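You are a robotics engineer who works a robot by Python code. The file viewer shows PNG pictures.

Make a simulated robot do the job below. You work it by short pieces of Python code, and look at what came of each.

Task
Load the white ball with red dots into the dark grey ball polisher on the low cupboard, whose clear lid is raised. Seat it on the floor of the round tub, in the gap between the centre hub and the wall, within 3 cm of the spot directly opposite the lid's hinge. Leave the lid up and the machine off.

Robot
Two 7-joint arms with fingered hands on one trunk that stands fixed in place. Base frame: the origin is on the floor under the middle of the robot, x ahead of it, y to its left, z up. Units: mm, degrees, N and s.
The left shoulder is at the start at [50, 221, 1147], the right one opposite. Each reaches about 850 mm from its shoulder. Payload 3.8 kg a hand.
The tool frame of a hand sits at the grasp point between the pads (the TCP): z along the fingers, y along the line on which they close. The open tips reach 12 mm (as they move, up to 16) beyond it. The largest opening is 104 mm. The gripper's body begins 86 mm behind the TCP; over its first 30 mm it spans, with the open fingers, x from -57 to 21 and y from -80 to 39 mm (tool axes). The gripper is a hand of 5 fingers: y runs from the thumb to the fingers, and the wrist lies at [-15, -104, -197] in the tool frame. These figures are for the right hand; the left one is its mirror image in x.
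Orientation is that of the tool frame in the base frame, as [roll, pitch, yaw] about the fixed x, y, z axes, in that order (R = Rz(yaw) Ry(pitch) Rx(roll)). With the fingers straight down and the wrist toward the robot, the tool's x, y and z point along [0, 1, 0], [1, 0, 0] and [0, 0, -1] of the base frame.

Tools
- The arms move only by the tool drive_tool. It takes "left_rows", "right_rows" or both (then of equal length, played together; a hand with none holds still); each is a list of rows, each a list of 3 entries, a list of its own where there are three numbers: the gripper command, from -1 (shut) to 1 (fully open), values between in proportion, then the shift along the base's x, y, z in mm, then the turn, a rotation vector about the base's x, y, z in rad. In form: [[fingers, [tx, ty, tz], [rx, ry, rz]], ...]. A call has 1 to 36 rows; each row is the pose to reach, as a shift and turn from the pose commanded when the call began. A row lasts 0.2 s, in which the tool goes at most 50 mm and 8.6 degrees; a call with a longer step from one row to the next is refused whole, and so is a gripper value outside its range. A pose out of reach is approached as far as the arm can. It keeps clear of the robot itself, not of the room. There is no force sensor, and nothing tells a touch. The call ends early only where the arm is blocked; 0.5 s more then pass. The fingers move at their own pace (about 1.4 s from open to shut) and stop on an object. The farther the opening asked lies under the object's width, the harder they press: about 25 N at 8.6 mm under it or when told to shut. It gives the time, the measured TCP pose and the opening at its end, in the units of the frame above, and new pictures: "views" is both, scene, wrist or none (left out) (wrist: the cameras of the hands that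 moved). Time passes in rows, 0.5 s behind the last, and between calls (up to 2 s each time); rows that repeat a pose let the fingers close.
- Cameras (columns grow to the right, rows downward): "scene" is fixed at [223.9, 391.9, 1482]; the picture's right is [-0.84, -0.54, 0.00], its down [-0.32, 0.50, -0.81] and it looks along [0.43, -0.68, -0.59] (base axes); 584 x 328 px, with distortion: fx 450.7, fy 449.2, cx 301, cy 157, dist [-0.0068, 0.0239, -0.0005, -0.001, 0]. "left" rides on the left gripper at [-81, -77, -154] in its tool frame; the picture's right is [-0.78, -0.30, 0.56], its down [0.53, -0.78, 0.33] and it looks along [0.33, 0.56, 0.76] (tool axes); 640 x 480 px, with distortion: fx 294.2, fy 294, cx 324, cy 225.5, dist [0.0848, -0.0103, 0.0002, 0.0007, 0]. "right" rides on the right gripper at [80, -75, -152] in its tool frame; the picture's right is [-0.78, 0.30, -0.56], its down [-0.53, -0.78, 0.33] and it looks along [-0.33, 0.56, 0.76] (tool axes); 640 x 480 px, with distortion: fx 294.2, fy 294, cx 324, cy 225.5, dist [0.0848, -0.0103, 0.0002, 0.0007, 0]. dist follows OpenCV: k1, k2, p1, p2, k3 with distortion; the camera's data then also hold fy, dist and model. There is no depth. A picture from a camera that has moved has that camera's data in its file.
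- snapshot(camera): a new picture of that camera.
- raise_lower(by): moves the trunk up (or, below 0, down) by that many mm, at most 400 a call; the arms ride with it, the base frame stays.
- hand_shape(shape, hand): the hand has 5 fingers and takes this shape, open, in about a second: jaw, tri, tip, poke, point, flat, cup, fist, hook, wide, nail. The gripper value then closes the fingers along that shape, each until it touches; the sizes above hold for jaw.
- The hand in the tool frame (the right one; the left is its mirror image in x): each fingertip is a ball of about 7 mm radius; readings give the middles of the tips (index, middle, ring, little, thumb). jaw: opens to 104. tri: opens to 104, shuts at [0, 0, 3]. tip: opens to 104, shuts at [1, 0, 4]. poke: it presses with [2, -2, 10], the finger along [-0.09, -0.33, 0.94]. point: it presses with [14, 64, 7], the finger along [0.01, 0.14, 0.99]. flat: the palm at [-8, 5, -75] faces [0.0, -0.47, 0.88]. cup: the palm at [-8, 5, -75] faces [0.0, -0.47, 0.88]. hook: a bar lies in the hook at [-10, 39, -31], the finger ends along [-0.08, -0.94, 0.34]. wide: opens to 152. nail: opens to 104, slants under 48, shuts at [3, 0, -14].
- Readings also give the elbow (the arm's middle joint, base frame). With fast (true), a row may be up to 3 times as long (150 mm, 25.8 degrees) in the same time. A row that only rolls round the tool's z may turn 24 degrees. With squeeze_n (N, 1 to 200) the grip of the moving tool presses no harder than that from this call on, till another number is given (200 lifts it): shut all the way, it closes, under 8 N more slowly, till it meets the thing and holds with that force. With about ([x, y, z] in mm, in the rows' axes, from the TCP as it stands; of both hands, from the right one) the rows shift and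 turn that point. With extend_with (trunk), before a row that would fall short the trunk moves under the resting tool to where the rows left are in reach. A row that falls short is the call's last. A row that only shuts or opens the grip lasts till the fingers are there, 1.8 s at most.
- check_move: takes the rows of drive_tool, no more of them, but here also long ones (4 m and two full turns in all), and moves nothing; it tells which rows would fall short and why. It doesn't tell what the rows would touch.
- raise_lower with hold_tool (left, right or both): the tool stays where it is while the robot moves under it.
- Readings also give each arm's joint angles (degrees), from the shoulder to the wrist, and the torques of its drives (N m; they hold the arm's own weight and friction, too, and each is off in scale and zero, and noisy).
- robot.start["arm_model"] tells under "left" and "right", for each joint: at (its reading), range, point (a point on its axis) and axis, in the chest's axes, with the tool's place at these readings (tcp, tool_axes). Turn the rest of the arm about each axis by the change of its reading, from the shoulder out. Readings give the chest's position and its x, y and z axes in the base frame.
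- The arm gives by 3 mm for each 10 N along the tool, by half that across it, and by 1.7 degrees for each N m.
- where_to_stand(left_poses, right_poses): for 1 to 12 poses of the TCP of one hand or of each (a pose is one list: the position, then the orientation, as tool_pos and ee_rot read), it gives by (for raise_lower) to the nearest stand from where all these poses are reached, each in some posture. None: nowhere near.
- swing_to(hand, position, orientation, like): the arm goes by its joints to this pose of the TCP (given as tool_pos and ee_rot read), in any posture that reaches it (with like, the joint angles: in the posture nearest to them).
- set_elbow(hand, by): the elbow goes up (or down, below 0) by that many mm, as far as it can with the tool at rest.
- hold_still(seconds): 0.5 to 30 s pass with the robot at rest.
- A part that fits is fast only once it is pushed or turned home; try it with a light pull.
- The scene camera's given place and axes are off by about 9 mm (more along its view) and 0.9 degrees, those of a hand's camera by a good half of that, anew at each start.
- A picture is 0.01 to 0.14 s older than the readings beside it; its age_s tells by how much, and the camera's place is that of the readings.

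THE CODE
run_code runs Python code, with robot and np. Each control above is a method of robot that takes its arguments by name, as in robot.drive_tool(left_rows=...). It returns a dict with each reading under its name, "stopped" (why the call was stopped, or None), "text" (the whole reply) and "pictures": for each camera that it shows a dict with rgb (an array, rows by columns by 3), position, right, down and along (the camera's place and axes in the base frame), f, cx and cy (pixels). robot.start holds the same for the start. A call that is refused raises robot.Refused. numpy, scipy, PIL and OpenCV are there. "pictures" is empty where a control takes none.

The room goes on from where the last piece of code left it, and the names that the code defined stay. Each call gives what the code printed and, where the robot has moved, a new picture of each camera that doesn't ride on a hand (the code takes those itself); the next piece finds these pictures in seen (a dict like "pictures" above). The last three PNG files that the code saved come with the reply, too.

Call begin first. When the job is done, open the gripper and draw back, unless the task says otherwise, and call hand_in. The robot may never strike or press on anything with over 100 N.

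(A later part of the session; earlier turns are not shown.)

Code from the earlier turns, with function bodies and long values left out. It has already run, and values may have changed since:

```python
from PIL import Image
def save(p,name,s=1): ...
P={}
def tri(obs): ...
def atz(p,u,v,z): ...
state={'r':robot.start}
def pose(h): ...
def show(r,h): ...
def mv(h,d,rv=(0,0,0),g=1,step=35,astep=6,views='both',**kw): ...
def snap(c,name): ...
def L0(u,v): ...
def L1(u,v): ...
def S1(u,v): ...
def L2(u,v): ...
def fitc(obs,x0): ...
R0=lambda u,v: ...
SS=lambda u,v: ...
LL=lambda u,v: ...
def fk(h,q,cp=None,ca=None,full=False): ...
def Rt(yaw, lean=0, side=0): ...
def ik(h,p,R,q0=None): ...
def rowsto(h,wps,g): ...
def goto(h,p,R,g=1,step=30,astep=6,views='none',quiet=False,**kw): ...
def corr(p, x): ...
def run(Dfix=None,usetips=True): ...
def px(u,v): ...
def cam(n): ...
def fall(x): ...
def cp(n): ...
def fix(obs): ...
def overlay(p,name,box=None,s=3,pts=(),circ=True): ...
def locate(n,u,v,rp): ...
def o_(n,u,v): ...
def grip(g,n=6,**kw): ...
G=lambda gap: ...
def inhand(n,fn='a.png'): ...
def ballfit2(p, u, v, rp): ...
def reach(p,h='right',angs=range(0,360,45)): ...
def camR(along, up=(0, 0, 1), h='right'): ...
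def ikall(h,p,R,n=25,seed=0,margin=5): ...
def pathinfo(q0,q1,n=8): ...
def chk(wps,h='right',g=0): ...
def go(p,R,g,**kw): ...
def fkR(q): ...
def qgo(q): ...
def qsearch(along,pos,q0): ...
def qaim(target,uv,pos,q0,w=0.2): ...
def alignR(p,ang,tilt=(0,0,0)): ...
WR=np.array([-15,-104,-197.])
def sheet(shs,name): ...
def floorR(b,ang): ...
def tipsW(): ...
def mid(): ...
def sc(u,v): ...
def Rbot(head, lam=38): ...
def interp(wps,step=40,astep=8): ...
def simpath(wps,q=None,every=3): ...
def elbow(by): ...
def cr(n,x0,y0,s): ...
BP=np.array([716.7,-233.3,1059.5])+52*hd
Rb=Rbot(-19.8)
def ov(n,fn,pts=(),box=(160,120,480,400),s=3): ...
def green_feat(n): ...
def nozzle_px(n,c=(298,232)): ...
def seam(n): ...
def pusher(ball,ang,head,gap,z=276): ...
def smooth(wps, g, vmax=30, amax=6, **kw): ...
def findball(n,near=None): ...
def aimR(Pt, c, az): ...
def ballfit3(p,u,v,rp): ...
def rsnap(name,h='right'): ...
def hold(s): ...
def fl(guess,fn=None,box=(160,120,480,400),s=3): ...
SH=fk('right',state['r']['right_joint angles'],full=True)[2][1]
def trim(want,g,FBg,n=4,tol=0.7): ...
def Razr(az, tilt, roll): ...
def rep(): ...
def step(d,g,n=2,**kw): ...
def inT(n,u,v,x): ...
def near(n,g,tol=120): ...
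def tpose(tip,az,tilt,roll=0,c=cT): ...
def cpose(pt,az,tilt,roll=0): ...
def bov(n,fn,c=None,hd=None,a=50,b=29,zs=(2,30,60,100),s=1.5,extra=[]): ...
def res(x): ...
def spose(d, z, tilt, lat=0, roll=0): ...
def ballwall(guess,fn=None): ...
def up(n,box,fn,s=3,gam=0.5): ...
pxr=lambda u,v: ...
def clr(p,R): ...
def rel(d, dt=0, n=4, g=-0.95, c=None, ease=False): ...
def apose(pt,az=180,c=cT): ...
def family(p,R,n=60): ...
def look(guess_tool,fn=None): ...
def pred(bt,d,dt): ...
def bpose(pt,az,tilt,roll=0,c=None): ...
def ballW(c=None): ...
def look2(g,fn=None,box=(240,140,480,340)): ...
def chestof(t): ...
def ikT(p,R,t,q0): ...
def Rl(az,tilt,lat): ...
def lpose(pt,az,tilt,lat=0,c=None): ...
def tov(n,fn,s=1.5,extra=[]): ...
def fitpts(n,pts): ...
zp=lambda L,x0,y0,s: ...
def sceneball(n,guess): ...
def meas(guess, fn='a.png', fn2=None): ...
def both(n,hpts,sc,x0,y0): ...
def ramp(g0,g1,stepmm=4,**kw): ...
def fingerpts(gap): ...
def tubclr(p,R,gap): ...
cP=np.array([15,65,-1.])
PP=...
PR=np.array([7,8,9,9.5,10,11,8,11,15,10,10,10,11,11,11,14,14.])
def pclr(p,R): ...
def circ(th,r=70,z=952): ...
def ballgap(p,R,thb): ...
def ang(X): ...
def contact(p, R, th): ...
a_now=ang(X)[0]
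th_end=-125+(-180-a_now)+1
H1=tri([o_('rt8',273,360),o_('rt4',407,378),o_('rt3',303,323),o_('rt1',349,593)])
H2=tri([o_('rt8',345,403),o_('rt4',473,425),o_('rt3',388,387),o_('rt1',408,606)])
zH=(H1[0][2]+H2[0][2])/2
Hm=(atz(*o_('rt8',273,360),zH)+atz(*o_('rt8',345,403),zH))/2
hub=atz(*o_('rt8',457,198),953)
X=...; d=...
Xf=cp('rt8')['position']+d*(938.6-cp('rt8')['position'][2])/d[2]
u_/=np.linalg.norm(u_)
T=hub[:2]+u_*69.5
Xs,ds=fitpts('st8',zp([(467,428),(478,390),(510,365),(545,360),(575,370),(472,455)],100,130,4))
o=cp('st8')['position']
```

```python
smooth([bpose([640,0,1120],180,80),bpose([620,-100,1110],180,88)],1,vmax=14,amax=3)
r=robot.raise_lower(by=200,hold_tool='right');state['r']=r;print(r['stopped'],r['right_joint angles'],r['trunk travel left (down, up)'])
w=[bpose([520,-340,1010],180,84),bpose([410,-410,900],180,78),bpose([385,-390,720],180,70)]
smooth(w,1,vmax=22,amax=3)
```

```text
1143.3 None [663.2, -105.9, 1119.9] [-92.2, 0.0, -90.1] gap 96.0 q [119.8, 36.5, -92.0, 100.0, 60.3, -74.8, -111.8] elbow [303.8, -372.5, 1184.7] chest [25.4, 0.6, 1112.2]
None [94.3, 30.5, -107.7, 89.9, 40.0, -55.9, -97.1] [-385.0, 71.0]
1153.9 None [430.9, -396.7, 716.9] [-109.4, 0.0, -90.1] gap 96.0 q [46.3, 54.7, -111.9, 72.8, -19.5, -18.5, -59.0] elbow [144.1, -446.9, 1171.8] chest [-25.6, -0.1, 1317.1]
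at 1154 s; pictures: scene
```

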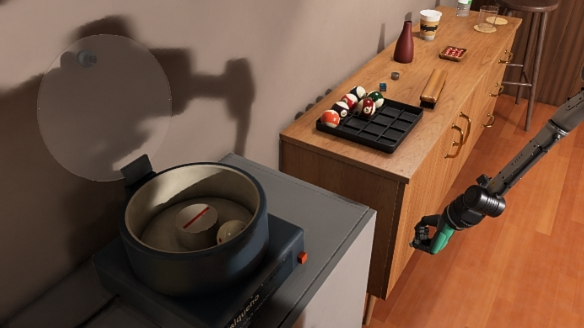

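```python
r=robot.raise_lower(by=-385);state['r']=r;print(r['stopped'],r['right_tool_pos'],r['right_ee_rot'],r['right_joint angles'],r['chest position'],r['left_tool_pos'],r['trunk travel left (down, up)'])
smooth([lpose([350,-290,230],185,62,0,cP)],1,vmax=16,amax=3);hold(0.5);rsnap('ru1');BC=np.array([453.,-211,0]);BH=-89;bov('ru1','a.png',a=54,b=30,zs=(8,80))
smooth([lpose([370,-170,130],180,60,0,cP)],1,vmax=14,amax=3);hold(0.5);rsnap('ru2');bov('ru2','b.png',a=54,b=30,zs=(8,80))
```

```text
None [431.3, -396.5, 333.1] [-109.7, -0.2, -90.1] [37.8, 78.2, -76.8, 104.9, -28.0, -28.9, -67.8] [118.1, 0.1, 891.2] [498.7, 360.6, 936.5] [0.0, 456.0]
1162.3 None [378.5, -272.4, 284.9] [-118.0, 0.3, -84.8] gap 96.0 q [38.2, 64.1, -82.4, 107.2, -16.1, -41.1, -86.0] elbow [175.2, -471.4, 718.7] chest [118.1, 0.1, 891.2]
1166.1 None [403.4, -154.1, 186.5] [-120.2, -0.1, -89.8] gap 96.0 q [40.5, 32.3, -82.2, 78.2, -12.4, -45.3, -88.2] elbow [200.3, -351.5, 613.9] chest [118.1, 0.2, 891.2]
at 1167 s; pictures: scene, a.png, b.png
```

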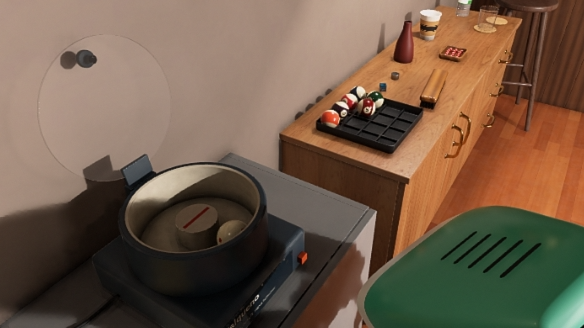

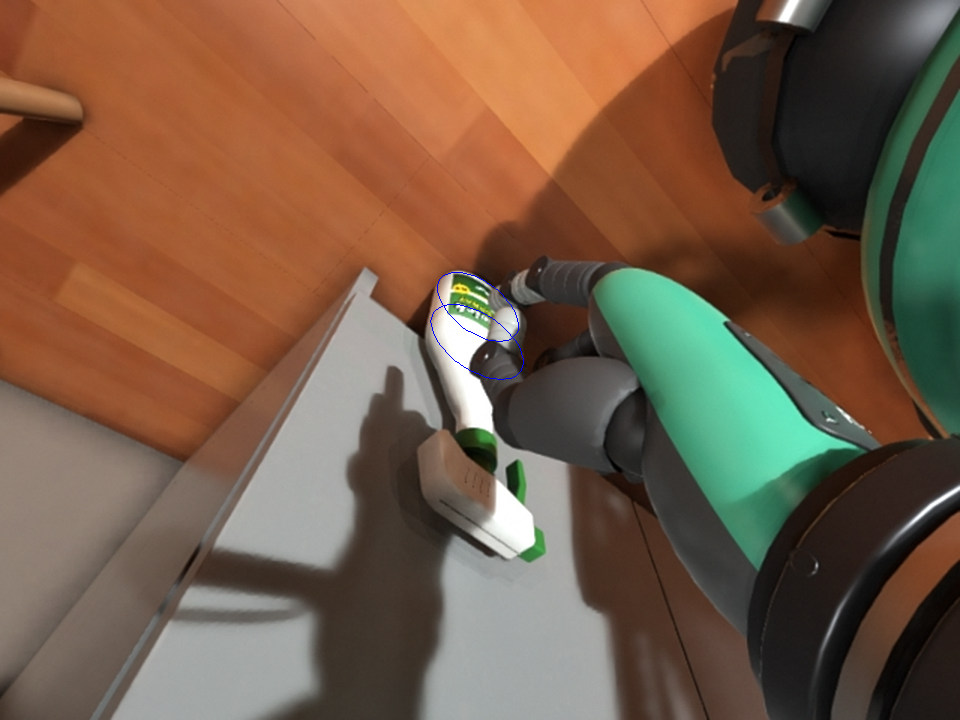

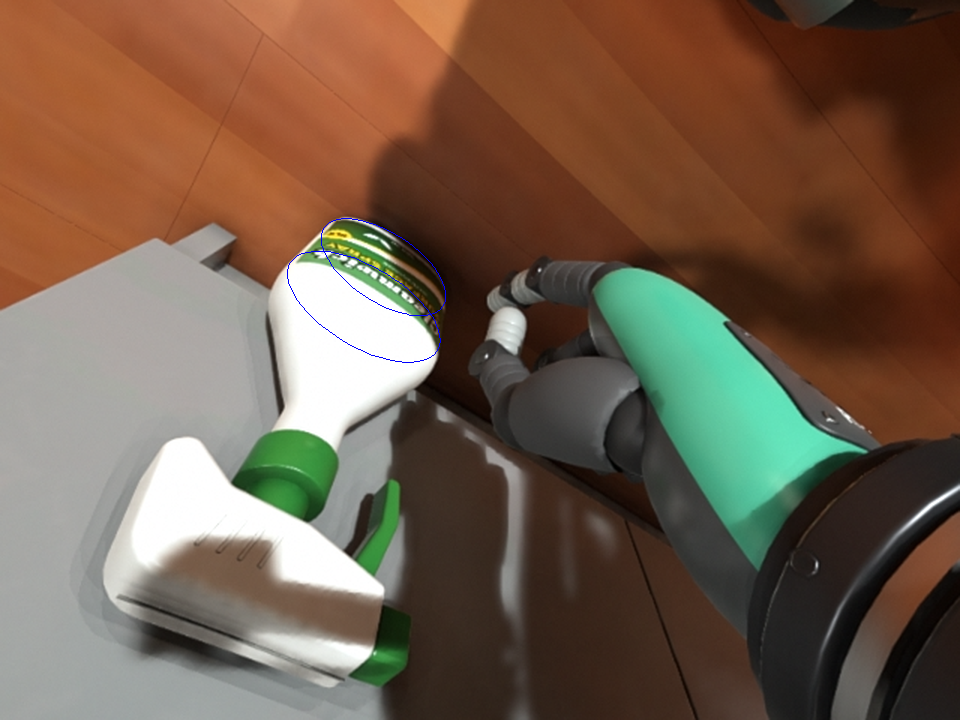

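```python
def botpts(c,hd):
    h=np.array([np.cos(np.radians(hd)),np.sin(np.radians(hd)),0]);nn=np.array([-h[1],h[0],0]);t=np.linspace(0,2*np.pi,36,endpoint=False);out=[]
    for z,a,b in ((20,54,30),(60,54,30),(90,54,30),(110,50,29),(130,41,26),(150,31,22),(175,19,16),(200,14,14),(220,17,17)):
        out.append(c+np.outer(a*np.cos(t),h)+np.outer(b*np.sin(t),nn)+[0,0,z])
    up2=[c+h*s+nn*w_+[0,0,z] for s,z in ((-62,253),(-62,268),(-45,272),(-20,272),(10,272),(28,270),(35,240),(-45,245),(-20,242),(-48,225),(-50,200)) for w_ in (-12,12)]
    return np.vstack(out),np.array(up2)
PP2=np.vstack([PP,[(20,-35,-100),(-15,-45,-135),(-15,-75,-168),tuple(WR),(80,-75,-152)]]);PR2=np.r_[PR,20,42,45,50,28]
def bclr(p,R,c,hd):
    W=p+R.apply(PP2);b,u2=botpts(c,hd)
    db=np.linalg.norm(W[:,None]-b[None],axis=2).min(1)-PR2;du=np.linalg.norm(W[:,None]-u2[None],axis=2).min(1)-PR2
    door=(482-W[:,0]-PR2)[W[:,2]+PR2>80]
    return dict(finger=round(db[:3].min()),rest=round(db[3:].min()),i=int(db[3:].argmin())+3,head=round(du.min()),j=int(du.argmin()),door=round(door.min()),reach=round(np.linalg.norm(p+R.apply(WR)-SH)))
BC=np.array([453.,-212,0])
for az in (160,170,180):
  for tl in (60,65,68):
    print(az,tl,bclr(*lpose([461,-150,60],az,tl,0,cP),BC,-89))
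```

```text
160 60 {'finger': 2, 'rest': 2, 'i': 7, 'head': 5, 'j': 17, 'door': 3, 'reach': 626}
160 65 {'finger': 2, 'rest': 2, 'i': 7, 'head': 16, 'j': 17, 'door': 9, 'reach': 628}
160 68 {'finger': 2, 'rest': 2, 'i': 7, 'head': 22, 'j': 17, 'door': 12, 'reach': 630}
170 60 {'finger': 2, 'rest': 3, 'i': 7, 'head': 1, 'j': 17, 'door': 3, 'reach': 620}
170 65 {'finger': 2, 'rest': 2, 'i': 7, 'head': 12, 'j': 17, 'door': 8, 'reach': 621}
170 68 {'finger': 2, 'rest': 2, 'i': 7, 'head': 19, 'j': 17, 'door': 11, 'reach': 623}
180 60 {'finger': 2, 'rest': 4, 'i': 6, 'head': -3, 'j': 17, 'door': 3, 'reach': 615}
180 65 {'finger': 2, 'rest': 3, 'i': 7, 'head': 9, 'j': 17, 'door': 8, 'reach': 616}
180 68 {'finger': 2, 'rest': 2, 'i': 7, 'head': 16, 'j': 17, 'door': 11, 'reach': 617}
at 1167 s; pictures: none, as the robot has not moved
```

```python
fp=lambda pt,az=180,tl=67,lat=-7: lpose(pt,az,tl,lat,cP)
print(bclr(*fp([461,-150,68]),BC,-89),bclr(*fp([461,-140,68]),BC,-89))
w=[fp([400,-145,90],tl=62),fp([440,-138,72]),fp([461,-140,68])]
print(chk(w+[fp([460,-152,68]),fp([440,-175,62]),fp([425,-190,60],tl=64)],g=1))
smooth(w,1,vmax=8,amax=2);hold(0.5);rep();print(tipsW()[0]);rsnap('ru3');bov('ru3','a.png',a=54,b=30,zs=(8,68))
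```

```text
{'finger': 5, 'rest': 6, 'i': 6, 'head': 19, 'j': 17, 'door': 10, 'reach': 619} {'finger': 14, 'rest': 16, 'i': 6, 'head': 26, 'j': 17, 'door': 10, 'reach': 622}
True
1171.3 None [487.0, -117.3, 125.1] [-112.8, -7.1, -90.3] gap 96.0 q [48.6, -4.8, -84.8, 15.5, -29.0, -28.6, -71.3] elbow [243.5, -166.8, 593.0] chest [119.0, -0.4, 890.1]
tcp [487.2, -117.8, 125.0] tipz [ 69.6 152.7 155.7 155.8 108.7] tips [[14, 63, 0], [-10, -7, -58], [-24, -10, -63], [-37, -11, -67], [18, 31, -26]] T [6.25, -2.32, 0.86, 1.5, -0.36, -0.35, -0.03] q4 15.5
[ 462.33215741 -138.68304418   69.56509339]
at 1172 s; pictures: scene, a.png
```

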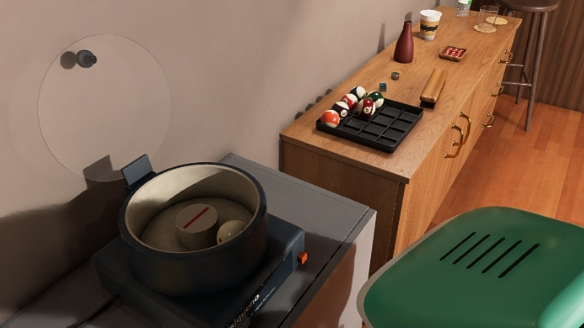

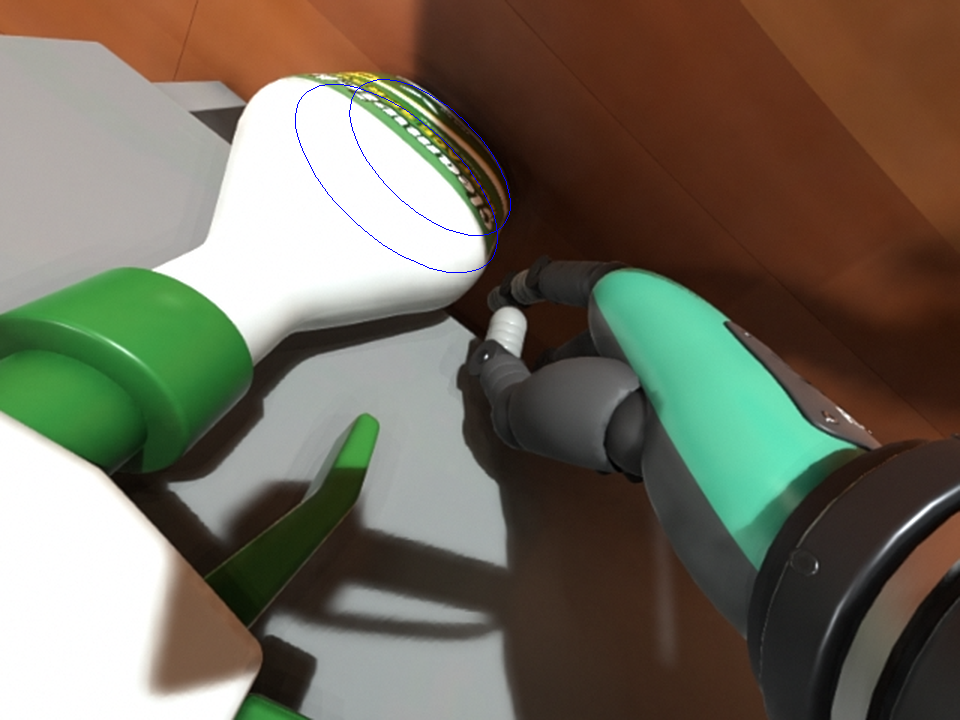

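```python
smooth([fp([461,-153,68]),fp([450,-166,66])],1,vmax=2.5,amax=1);hold(0.5);rep();print(tipsW()[0]);rsnap('ru4');bov('ru4','a.png',a=54,b=30,zs=(8,68))
```

```text
1175.3 None [475.8, -144.7, 122.2] [-112.9, -6.9, -89.8] gap 0.2 q [46.8, 4.4, -84.3, 28.4, -28.0, -31.7, -73.6] elbow [239.3, -213.0, 587.9] chest [118.9, -0.5, 890.1]
tcp [475.9, -144.6, 122.3] tipz [ 65.4 150.2 153.2 153.3 107.4] tips [[14, 64, 1], [-10, -7, -58], [-24, -10, -63], [-37, -11, -67], [18, 30, -27]] T [5.05, 1.22, 1.3, 0.37, -0.15, -0.78, -0.01] q4 28.4
[ 451.96048188 -165.81048509   65.4303702 ]
at 1176 s; pictures: scene, a.png
```

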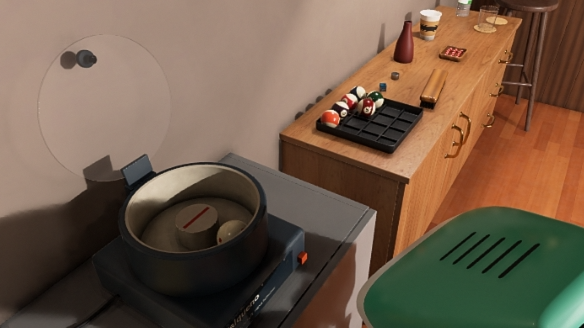

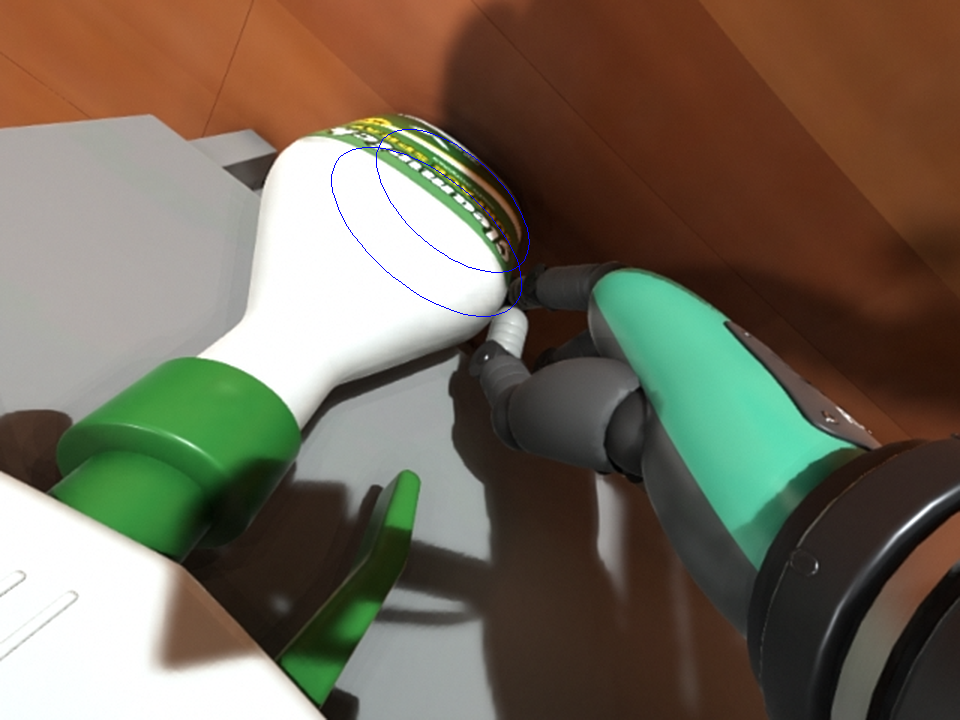

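```python
Tg=tri([o_('ru2',393,484),o_('ru3',367,418),o_('ru1',518,462)]);Nk=tri([o_('ru2',307,441),o_('ru3',204,316)]);print(Tg,Nk)
def botpose(n,tg,nk):
    a=atz(*o_(n,*tg),Tg[0][2]);b=atz(*o_(n,*nk),Nk[0][2]);d=b-a;return b.round(1),a.round(1),round(np.degrees(np.arctan2(d[1],d[0])),1)
print(botpose('ru3',(367,418),(204,316)),botpose('ru4',(407,475),(250,392)))
```

```text
(array([ 446.73250171, -173.16941925,  206.7803775 ]), [1.4, 2.1, 1.1]) (array([ 446.85651455, -212.94381733,  206.36788118]), [0.8, 0.8])
(array([ 445.7, -212.8,  206.4]), array([ 444.1, -174.6,  206.8]), np.float64(-87.7)) (array([ 445. , -223. ,  206.4]), array([ 439.9, -184.7,  206.8]), np.float64(-82.4))
at 1176 s; pictures: none, as the robot has not moved
```

```python
print(bclr(*fp([458,-163,68],az=165),np.array([451.,-222,0]),-83))
smooth([fp([452,-159,68]),fp([459,-160,68],az=165)],1,vmax=3,amax=2.5)
smooth([fp([458,-171,68],az=165),fp([442,-188,66],az=163)],1,vmax=2.5,amax=1);hold(0.5);rep();print(tipsW()[0]);rsnap('ru5');bov('ru5','a.png',a=54,b=30,zs=(8,68))
```

```text
{'finger': 4, 'rest': 7, 'i': 6, 'head': 22, 'j': 17, 'door': 12, 'reach': 628}
right hand would fall short: row 2 (row 2: the arm is stretched; short by 5.0 mm and 5.0 degrees; no clear posture reaches the last pose from here; with extend_with the robot looks for a place from which the rows are in reach)
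Traceback (most recent call last):
  File "code214", line 2, in <module>
    smooth([fp([452,-159,68]),fp([459,-160,68],az=165)],1,vmax=3,amax=2.5)
    ~~~~~~^^^^^^^^^^^^^^^^^^^^^^^^^^^^^^^^^^^^^^^^^^^^^^^^^^^^^^^^^^^^^^^^
  File "code73", line 5, in smooth
    if not chk(wps,g=g): raise RuntimeError('not in reach')
                         ^^^^^^^^^^^^^^^^^^^^^^^^^^^^^^^^^^
RuntimeError: not in reach
at 1176 s; pictures: scene
```

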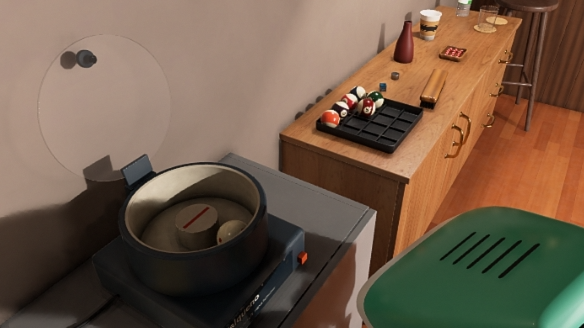

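```python
print(bclr(*fp([458,-163,71],az=167,lat=-4),np.array([451.,-222,0]),-83))
smooth([fp([452,-159,68]),fp([459,-160,71],az=167,lat=-4)],1,vmax=3,amax=2.5)
smooth([fp([458,-171,71],az=167,lat=-4),fp([442,-188,68],az=163,lat=-4)],1,vmax=2.5,amax=1);hold(0.5);rep();print(tipsW()[0]);rsnap('ru5');bov('ru5','a.png',a=54,b=30,zs=(8,68))
```

```text
{'finger': 6, 'rest': 4, 'i': 6, 'head': 16, 'j': 17, 'door': 12, 'reach': 617}
1178.5 None [488.5, -147.8, 129.6] [-113.3, -4.1, -103.3] gap 95.9 q [48.1, 0.3, -78.7, 24.4, -23.2, -34.1, -70.3] elbow [248.2, -195.5, 592.6] chest [119.0, -0.5, 890.1]
1182.5 None [472.1, -176.4, 125.0] [-112.6, -3.9, -107.0] gap 0.1 q [45.9, 5.2, -77.8, 30.1, -24.3, -36.6, -66.9] elbow [233.3, -220.5, 588.7] chest [118.9, -0.5, 890.1]
tcp [472.3, -176.3, 125.1] tipz [ 68.3 153.3 157.1 157.9 109.1] tips [[14, 63, 0], [-10, -7, -58], [-24, -10, -63], [-37, -11, -67], [18, 30, -27]] T [5.61, -0.53, 1.33, 1.25, -0.37, -0.53, -0.02] q4 30.1
[ 443.89677604 -186.65801975   68.25417082]
at 1183 s; pictures: scene, a.png
```

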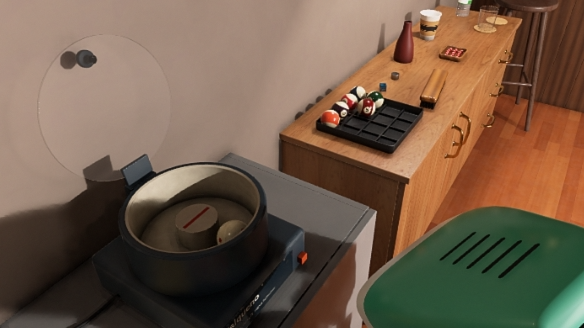

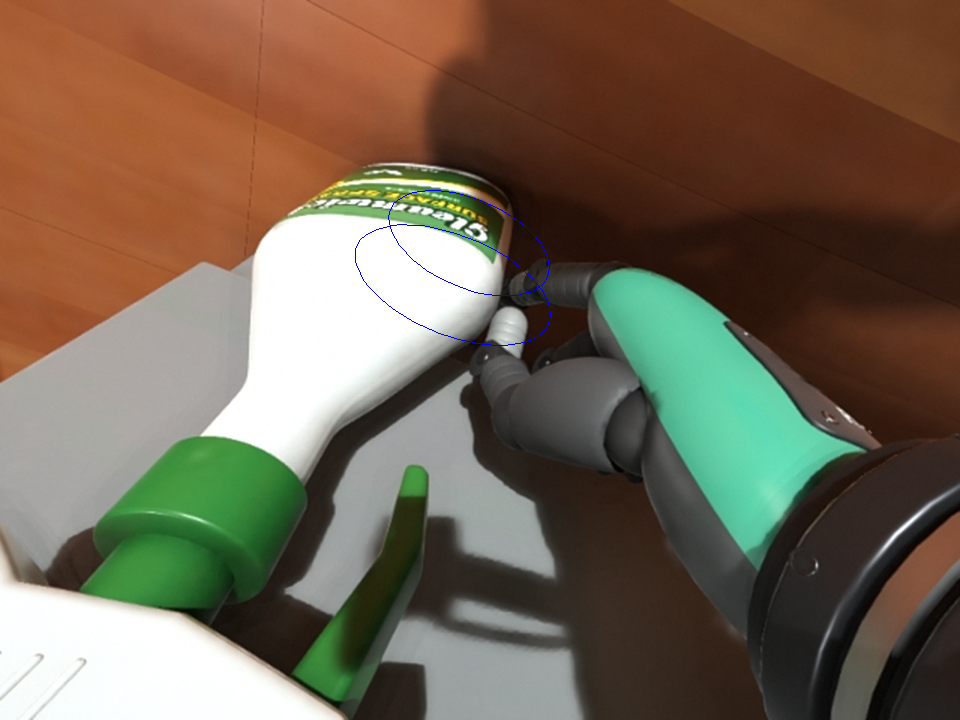

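```python
b,a,hd=botpose('ru5',(415,471),(254,457));print(b,a,hd)
c=np.array([b[0]+6,b[1],0]);print(bclr(*pose('right'),c,hd))
for t in ([432,-200,66],[422,-212,64]): print(bclr(*fp(t,az=160,lat=-6),c+[-4,-8*(1 if t[0]>430 else 2),0],hd+(12 if t[0]>430 else 24)))
```

```text
[ 439.7 -243.7  206.4] [ 424.8 -207.3  206.8] -67.8
{'finger': 3, 'rest': 5, 'i': 6, 'head': 22, 'j': 17, 'door': 29, 'reach': 615}
{'finger': 2, 'rest': 5, 'i': 6, 'head': 27, 'j': 17, 'door': 38, 'reach': 616}
{'finger': 0, 'rest': 4, 'i': 7, 'head': 29, 'j': 17, 'door': 48, 'reach': 613}
at 1183 s; pictures: none, as the robot has not moved
```

```python
smooth([fp([434,-199,66],az=160,lat=-6),fp([424,-211,64],az=158,lat=-6)],1,vmax=2.5,amax=1);hold(0.5);rep();print(tipsW()[0]);rsnap('ru6');bov('ru6','a.png',a=54,b=30,zs=(8,68))
```

```text
1186.2 None [458.8, -202.7, 122.6] [-113.1, -5.7, -111.8] gap 96.0 q [44.9, 6.0, -76.0, 30.1, -22.6, -38.8, -66.3] elbow [230.5, -223.6, 588.3] chest [118.9, -0.5, 890.1]
tcp [458.7, -203.0, 122.4] tipz [ 66.5 150.7 154.1 154.5 107.3] tips [[12, 62, 0], [-10, -7, -58], [-24, -10, -63], [-37, -11, -67], [18, 30, -27]] T [5.45, 1.75, 1.55, 0.67, -0.34, -0.84, -0.07] q4 30.1
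[ 429.60518082 -209.9244685    66.53056978]
at 1187 s; pictures: scene, a.png
```

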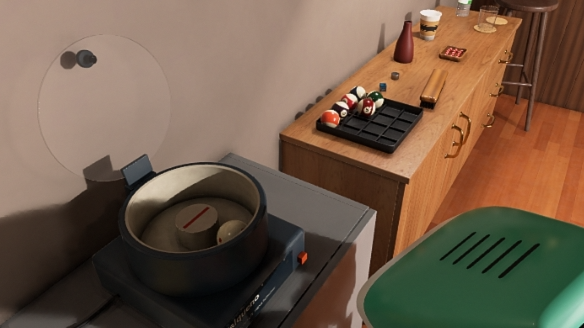

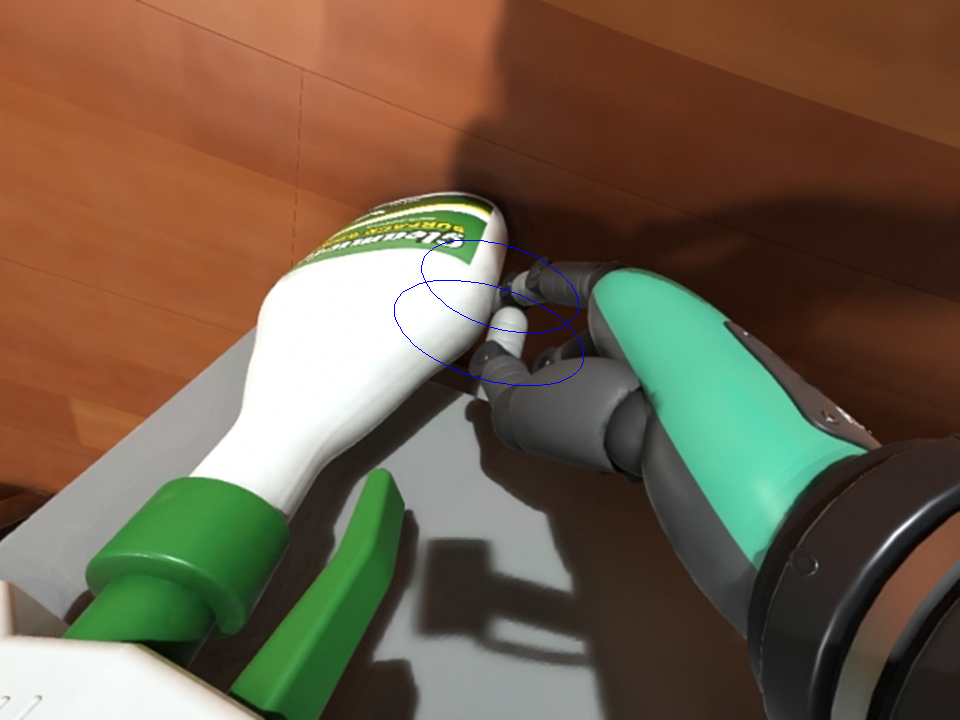

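```python
b,a,hd=botpose('ru6',(382,474),(240,497));print(b,a,hd)
c=np.array([b[0]+5,b[1],0])
w=[fp([426,-185,70],az=160,lat=-6),fp([400,-160,90],az=165,tl=62,lat=-4),fp([375,-150,200],az=170,tl=58,lat=0),fp([365,-170,320],az=170,tl=55,lat=0)]
for x in w: print(bclr(*x,c,hd))
print(chk(w,g=1))
```

```text
[ 434.5 -266.4  206.4] [ 410.1 -234.2  206.8] -52.9
{'finger': 30, 'rest': 33, 'i': 7, 'head': 38, 'j': 21, 'door': 44, 'reach': 613}
{'finger': 55, 'rest': 63, 'i': 7, 'head': 53, 'j': 21, 'door': 65, 'reach': 581}
{'finger': 107, 'rest': 103, 'i': 7, 'head': 51, 'j': 7, 'door': 87, 'reach': 462}
{'finger': 138, 'rest': 168, 'i': 6, 'head': 73, 'j': 0, 'door': 94, 'reach': 348}
True
at 1187 s; pictures: scene
```

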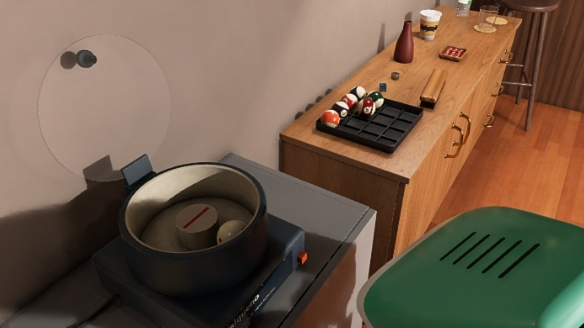

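```python
smooth(w,1,vmax=12,amax=2.5)
smooth([([385,-200,365],Rbot(-53))],1,vmax=15,amax=4)
r=robot.hand_shape(shape='tri',hand='right');state['r']=r;grip(G(48),6,squeeze_n=200)
smooth([([378,-240,335],Rbot(-53))],G(48),vmax=15);hold(0.5);rsnap('rv1');save(P['rv1'],'a.png',1.5)
smooth([([408,-222,318],Rbot(-53))],G(48),vmax=12);hold(0.5);rsnap('rv2');save(P['rv2'],'b.png',1.5)
```

```text
1192.6 None [403.8, -160.7, 372.7] [-125.0, -0.5, -100.2] gap 96.0 q [41.1, 49.4, -72.2, 123.1, 5.7, -77.3, -93.6] elbow [197.3, -426.9, 660.5] chest [118.9, -0.5, 890.2]
1199.9 None [385.3, -200.1, 363.8] [-179.9, 38.1, 126.9] gap 96.0 q [-3.5, 42.4, -36.5, 122.2, -48.4, -49.6, 30.9] elbow [42.4, -404.2, 666.8] chest [119.1, 0.3, 889.2]
None [385.6, -200.0, 364.1] 48.0 [[9.6, 30.6, 4.6], [-8.6, 31.0, 4.4], [-24.7, -6.6, -55.5], [-36.1, -8.3, -62.2], [-1.7, -32.4, 3.2]]
1205.3 None [376.5, -240.8, 334.9] [179.5, 38.1, 127.0] gap 48.0 q [-6.5, 45.8, -32.8, 116.6, -53.2, -42.6, 40.4] elbow [43.8, -416.4, 681.2] chest [119.1, 0.3, 889.2]
1207.4 None [408.6, -221.1, 319.8] [-179.8, 38.2, 126.9] gap 48.0 q [2.0, 40.5, -36.2, 111.4, -48.4, -43.1, 34.6] elbow [61.9, -395.2, 651.8] chest [120.2, -0.5, 888.6]
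at 1208 s; pictures: scene, a.png, b.png
```

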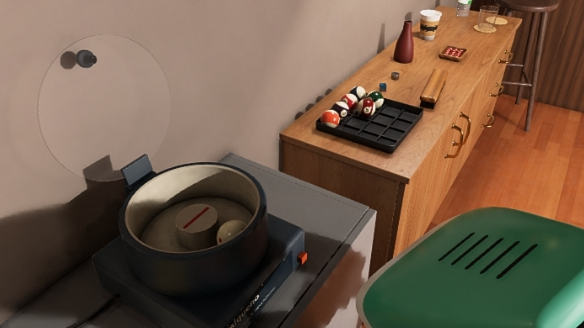

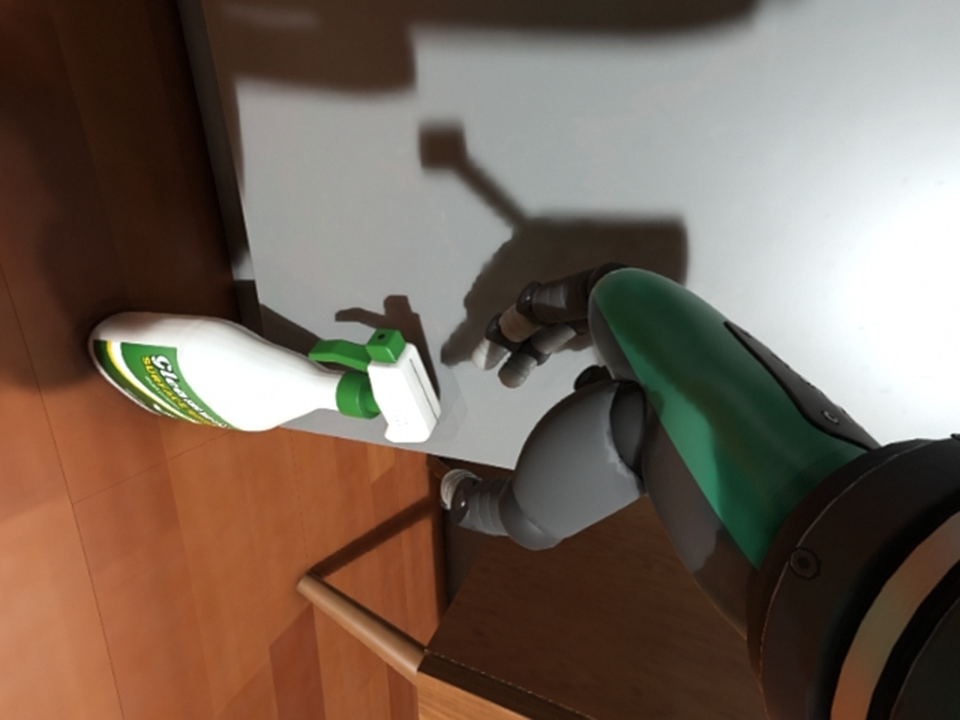

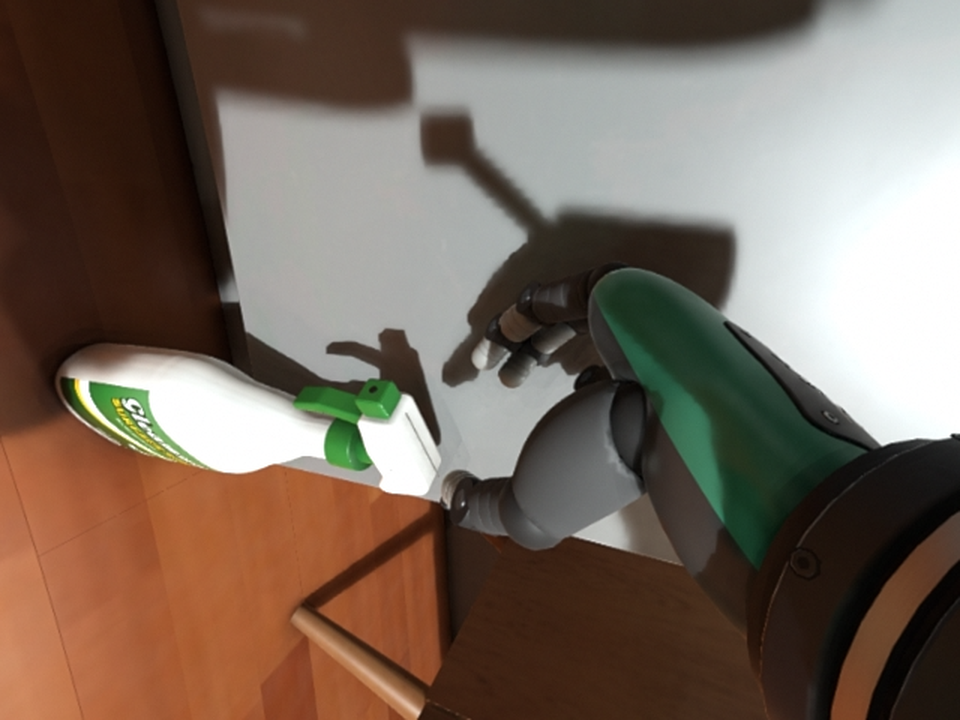

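```python
N=tri([o_('rv1',381,337),o_('rv2',373,390)]);Bk=tri([o_('rv1',437,420),o_('rv2',438,474)]);print(N,Bk)
print([atz(*o_(*a),259.5).round(1) for a in (('rv1',381,337),('rv2',373,390))],[atz(*o_(*a),272).round(1) for a in (('rv1',437,420),('rv2',438,474))])
n0=np.mean([atz(*o_(*a),259.5) for a in (('rv1',381,337),('rv2',373,390))],0);b0=np.mean([atz(*o_(*a),272) for a in (('rv1',437,420),('rv2',438,474))],0)
d_=b0-n0;hd=np.degrees(np.arctan2(d_[1],d_[0]));print(hd,np.linalg.norm(d_[:2]))
Rg=Rbot(hd);gp=n0+55*np.array([np.cos(np.radians(hd)),np.sin(np.radians(hd)),0]);gp[2]=256.5;print(gp)
pts,rad=fingerpts(46);pts[:20,1]+=3;W=gp+Rg.apply(pts[:10]);print((W[:,0]+rad[:10]).round())
```

```text
(array([ 406.37299581, -216.88057369,  259.60304296]), [0.0, 0.0]) (array([ 440.91055526, -281.09068588,  272.5557928 ]), [0.3, 0.3])
[array([ 406.6, -216.9,  259.5]), array([ 406.5, -216.9,  259.5])] [array([ 441.2, -281.3,  272. ]), array([ 442.5, -282.1,  272. ])]
-61.393504485711155 73.78540139116897
[ 432.83961416 -265.21467181  256.5       ]
[468. 472. 476. 464. 451. 474. 479. 484. 471. 458.]
at 1208 s; pictures: none, as the robot has not moved
```

```python
Rg=Rbot(-49);gp=n0+55*np.array([np.cos(np.radians(-59)),np.sin(np.radians(-59)),0]);gp[2]=256.5;z=Rg.apply([0,0,1]);print(gp)
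pts,rad=fingerpts(44);pts[:20,1]+=3;W=gp+Rg.apply(pts[:10]);print((W[:,0]+rad[:10]).round())
smooth([(gp+[-8,10,50],Rg)],G(44),vmax=10,amax=2)
smooth([(gp+[-1,1,22],Rg)],G(44),vmax=5);hold(0.5);rsnap('rv3');save(P['rv3'],'a.png',1.5);rep()
```

```text
[ 434.83318182 -264.07279477  256.5       ]
[464. 465. 466. 452. 439. 473. 475. 476. 462. 448.]
1209.6 None [427.1, -254.3, 305.7] [179.9, 37.9, 131.2] gap 44.6 q [3.7, 45.3, -33.9, 107.2, -46.6, -34.1, 37.0] elbow [74.8, -416.0, 663.3] chest [120.2, -0.6, 888.6]
1211.7 None [434.8, -263.8, 280.9] [180.0, 37.7, 130.9] gap 44.6 q [5.7, 41.7, -33.4, 100.1, -50.3, -30.1, 39.7] elbow [80.2, -403.9, 650.8] chest [120.2, -0.6, 888.6]
tcp [434.5, -264.0, 280.7] tipz [272.  283.4 339.7 351.3 278.4] tips [[9, 30, 4], [-9, 29, 4], [-25, -7, -56], [-37, -8, -60], [0, -30, 3]] T [0.91, 5.42, 3.0, 5.53, -0.53, -0.04, 0.05] q4 100.1
at 1212 s; pictures: scene, a.png
```

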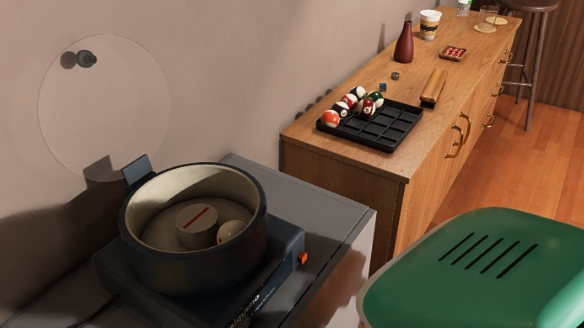

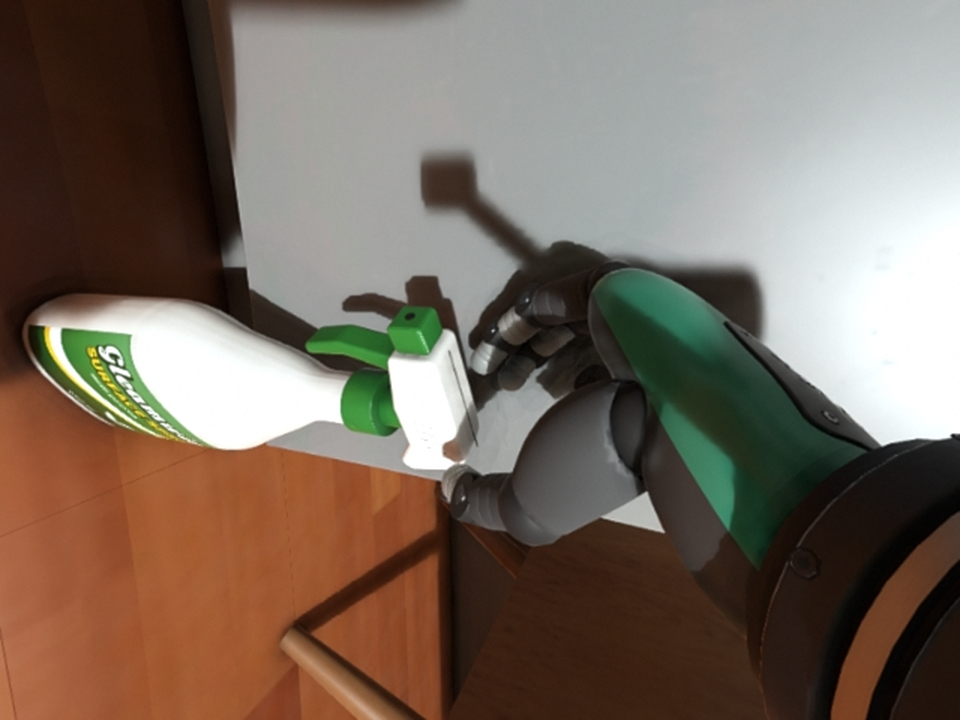

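```python
print(atz(*o_('rv3',411,317),259.5),n0)
smooth([(gp+[0,0,-0.5],Rg)],G(44),vmax=4);hold(0.5);rep();rsnap('rv4');save(P['rv4'],'a.png',1.5)
ramp(44,24,4);rsnap('rv5')
grip(-1,6,squeeze_n=200);rsnap('rv6');print(nozzle_px('rv6',(300,229)));rep();save(P['rv6'],'b.png',1.5)
```

```text
[ 403.71830637 -216.65036737  259.5       ] [ 406.5060877  -216.92859324  259.5       ]
1214.8 None [434.6, -263.7, 253.8] [-179.9, 38.2, 130.9] gap 44.6 q [7.8, 37.9, -34.3, 93.2, -57.1, -27.8, 44.5] elbow [81.8, -386.5, 638.4] chest [118.4, 0.7, 888.5]
tcp [434.8, -263.8, 254.0] tipz [245.3 256.8 312.9 324.6 251.8] tips [[9, 30, 4], [-9, 29, 4], [-25, -7, -56], [-37, -8, -60], [0, -30, 3]] T [1.05, 5.21, 2.79, 5.18, -0.52, -0.1, 0.08] q4 93.2
None 1217.4 25.7
None [434.8, -263.6, 254.3] 21.1 [[10.3, 19.3, 4.1], [-8.5, 17.4, 3.5], [-24.6, -4.6, -65.1], [-36.9, -6.3, -69.8], [1.2, -15.0, 1.7]]
[294.24 233.71]
tcp [434.8, -263.6, 254.3] tipz [244.7 256.8 320.7 332.  252.2] tips [[10, 19, 4], [-8, 17, 4], [-25, -5, -65], [-37, -6, -70], [1, -15, 2]] T [0.62, 5.04, 2.76, 4.64, -0.42, -0.2, 0.02] q4 93.2
at 1219 s; pictures: scene, a.png, b.png
```

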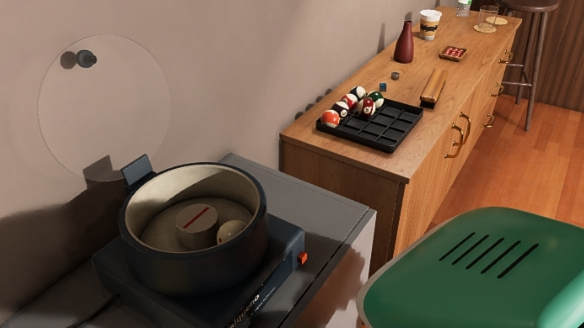

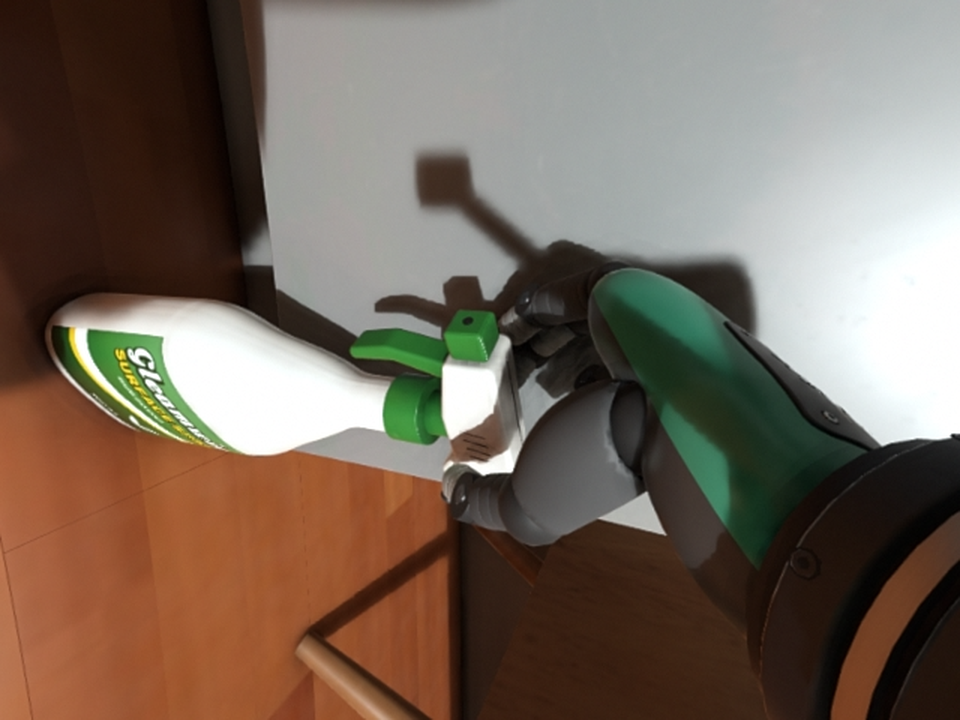

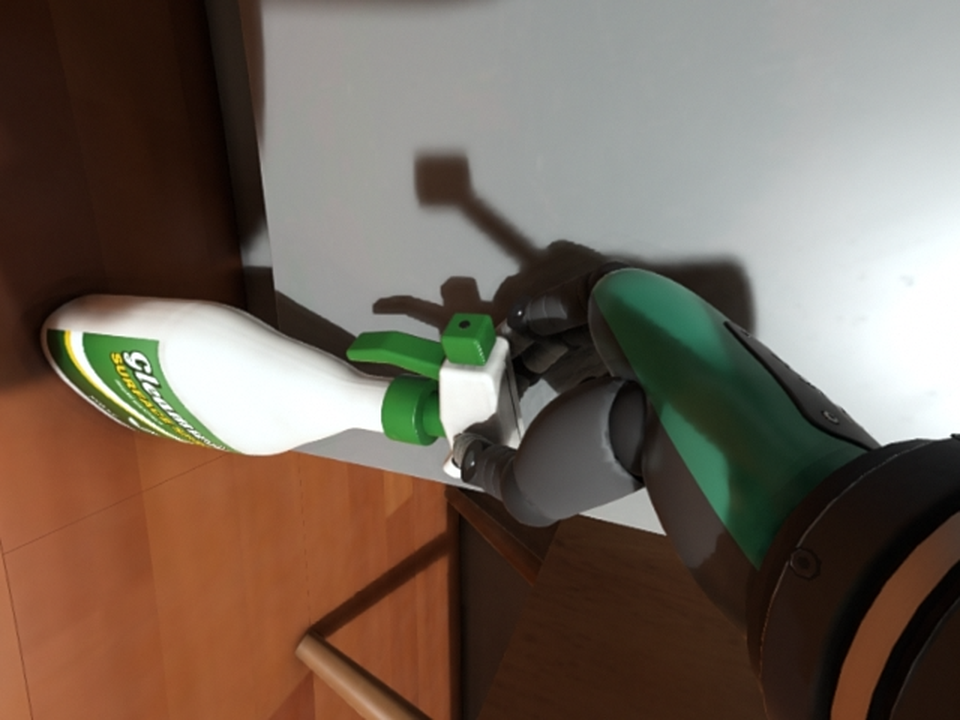

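```python
rows=[[G(g),[0,0,0],[0,0,0]] for g in (22,26,30,34,34)]
r=robot.drive_tool(right_rows=rows,views='none');state['r']=r
tp,tR=pose('right');smooth([(np.array([434.3,-263.6,255.5]),Rbot(-58))],G(34),vmax=2,amax=1.5);hold(0.5);rep();rsnap('rv7');save(P['rv7'],'a.png',1.5)
grip(-1,6,squeeze_n=200);rsnap('rv8');print(nozzle_px('rv8',(303,229)));rep();save(P['rv8'],'b.png',1.5)
```

```text
1222.5 None [435.3, -264.3, 255.7] [-179.8, 38.0, 122.5] gap 33.3 q [7.6, 34.2, -33.2, 93.7, -54.0, -34.6, 43.1] elbow [78.3, -373.2, 628.4] chest [118.4, 0.7, 888.5]
tcp [435.5, -264.3, 255.8] tipz [246.9 257.7 314.1 327.2 253.2] tips [[9, 25, 4], [-9, 23, 5], [-25, -7, -55], [-37, -8, -62], [0, -25, 3]] T [1.24, 3.96, 2.51, 5.41, -0.64, -0.05, 0.08] q4 93.7
None [435.8, -264.4, 255.6] 18.2 [[9.1, 16.7, 3.6], [-7.7, 17.1, 3.0], [-23.4, -6.9, -62.9], [-35.9, -7.7, -67.2], [-0.2, -15.9, 1.9]]
[300.49 224.51]
tcp [435.8, -264.4, 255.6] tipz [247.1 258.  319.5 330.6 254.3] tips [[9, 17, 4], [-8, 17, 3], [-23, -7, -63], [-36, -8, -67], [0, -16, 2]] T [0.59, 3.59, 2.33, 5.49, -0.6, -0.06, 0.08] q4 93.6
at 1225 s; pictures: scene, a.png, b.png
```

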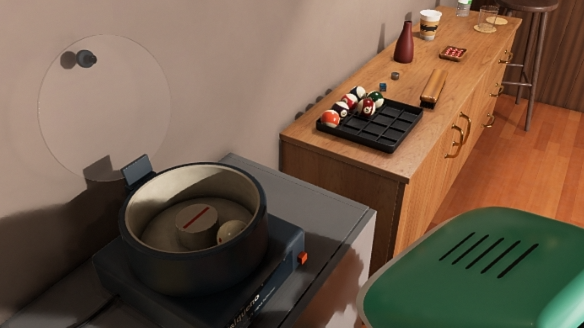

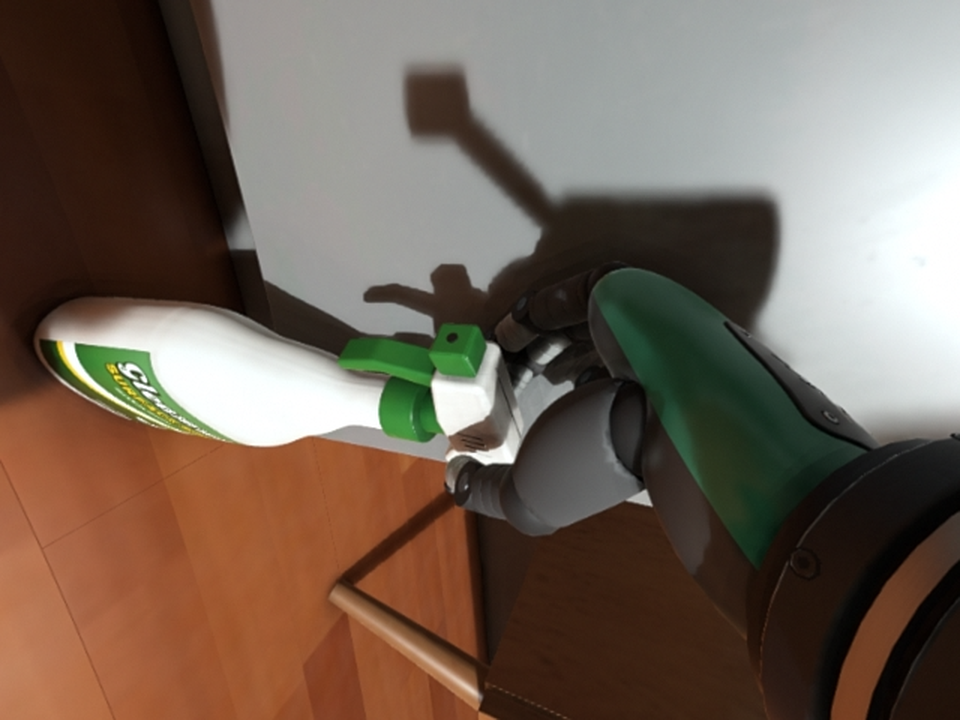

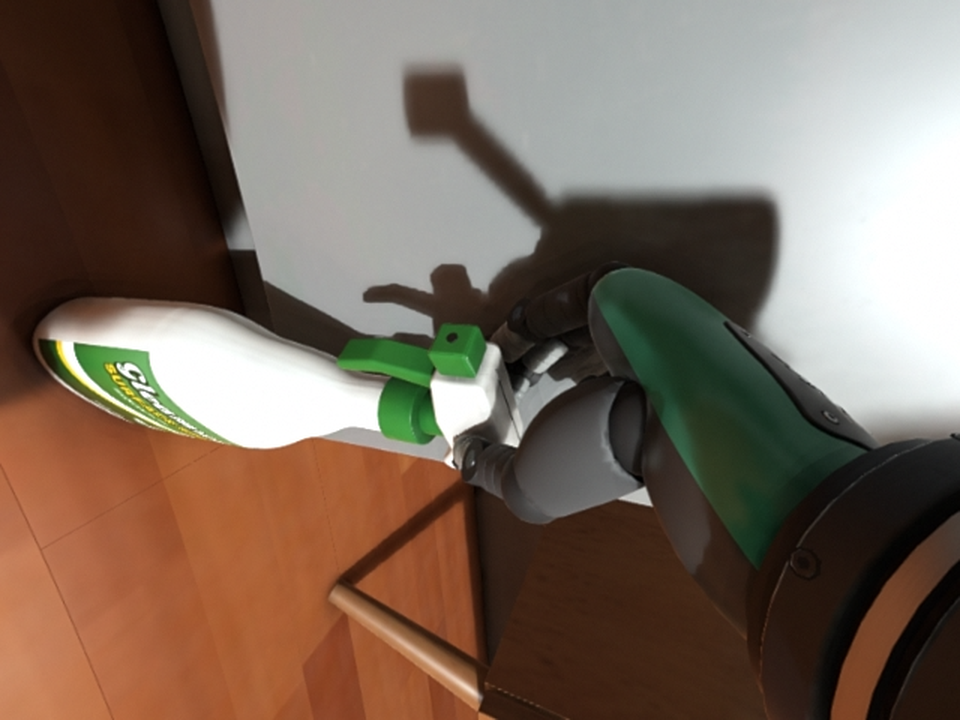

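```python
step([-8,2,22],-1,6);hold(0.5);rsnap('rv9');print(nozzle_px('rv9',(300,226)));rep()
wu=[([405,-290,320],Rbot(-55)),([405,-400,350],Rbot(-48)),([450,-455,360],Rbot(-45)),([685,-460,365],Rbot(-50)),([735,-465,600],Rbot(-50)),([735,-462,850],Rbot(-42)),([695,-450,1082],Rbot(-31)),([752,-290,1080],Rbot(-22)),([BP[0],BP[1],1074],Rb)]
print(chk(wu,g=-1));print(BP)
smooth(wu[:3],-1,vmax=14,amax=3);rsnap('rv10');print(nozzle_px('rv10',(299,228)));save(P['rv10'],'a.png',1.5);print(chk(wu[3:],g=-1))
```

```text
[301.98 223.71]
tcp [425.4, -261.3, 278.7] tipz [270.2 281.  345.5 358.2 275.9] tips [[9, 17, 4], [-9, 17, 4], [-25, -4, -65], [-38, -6, -71], [1, -16, 3]] T [2.71, 4.95, 4.07, 8.38, -1.52, -0.16, 0.0] q4 100.3
True
[ 765.62579999 -250.91437185 1058.5       ]
1231.5 None [450.4, -454.7, 357.4] [179.8, 37.9, 134.5] gap 16.8 q [-17.9, 62.3, 0.1, 100.9, -67.0, -6.9, 72.8] elbow [70.1, -478.5, 759.1] chest [120.1, -0.5, 890.4]
[301.85 226.86]
True
at 1232 s; pictures: scene, a.png
```

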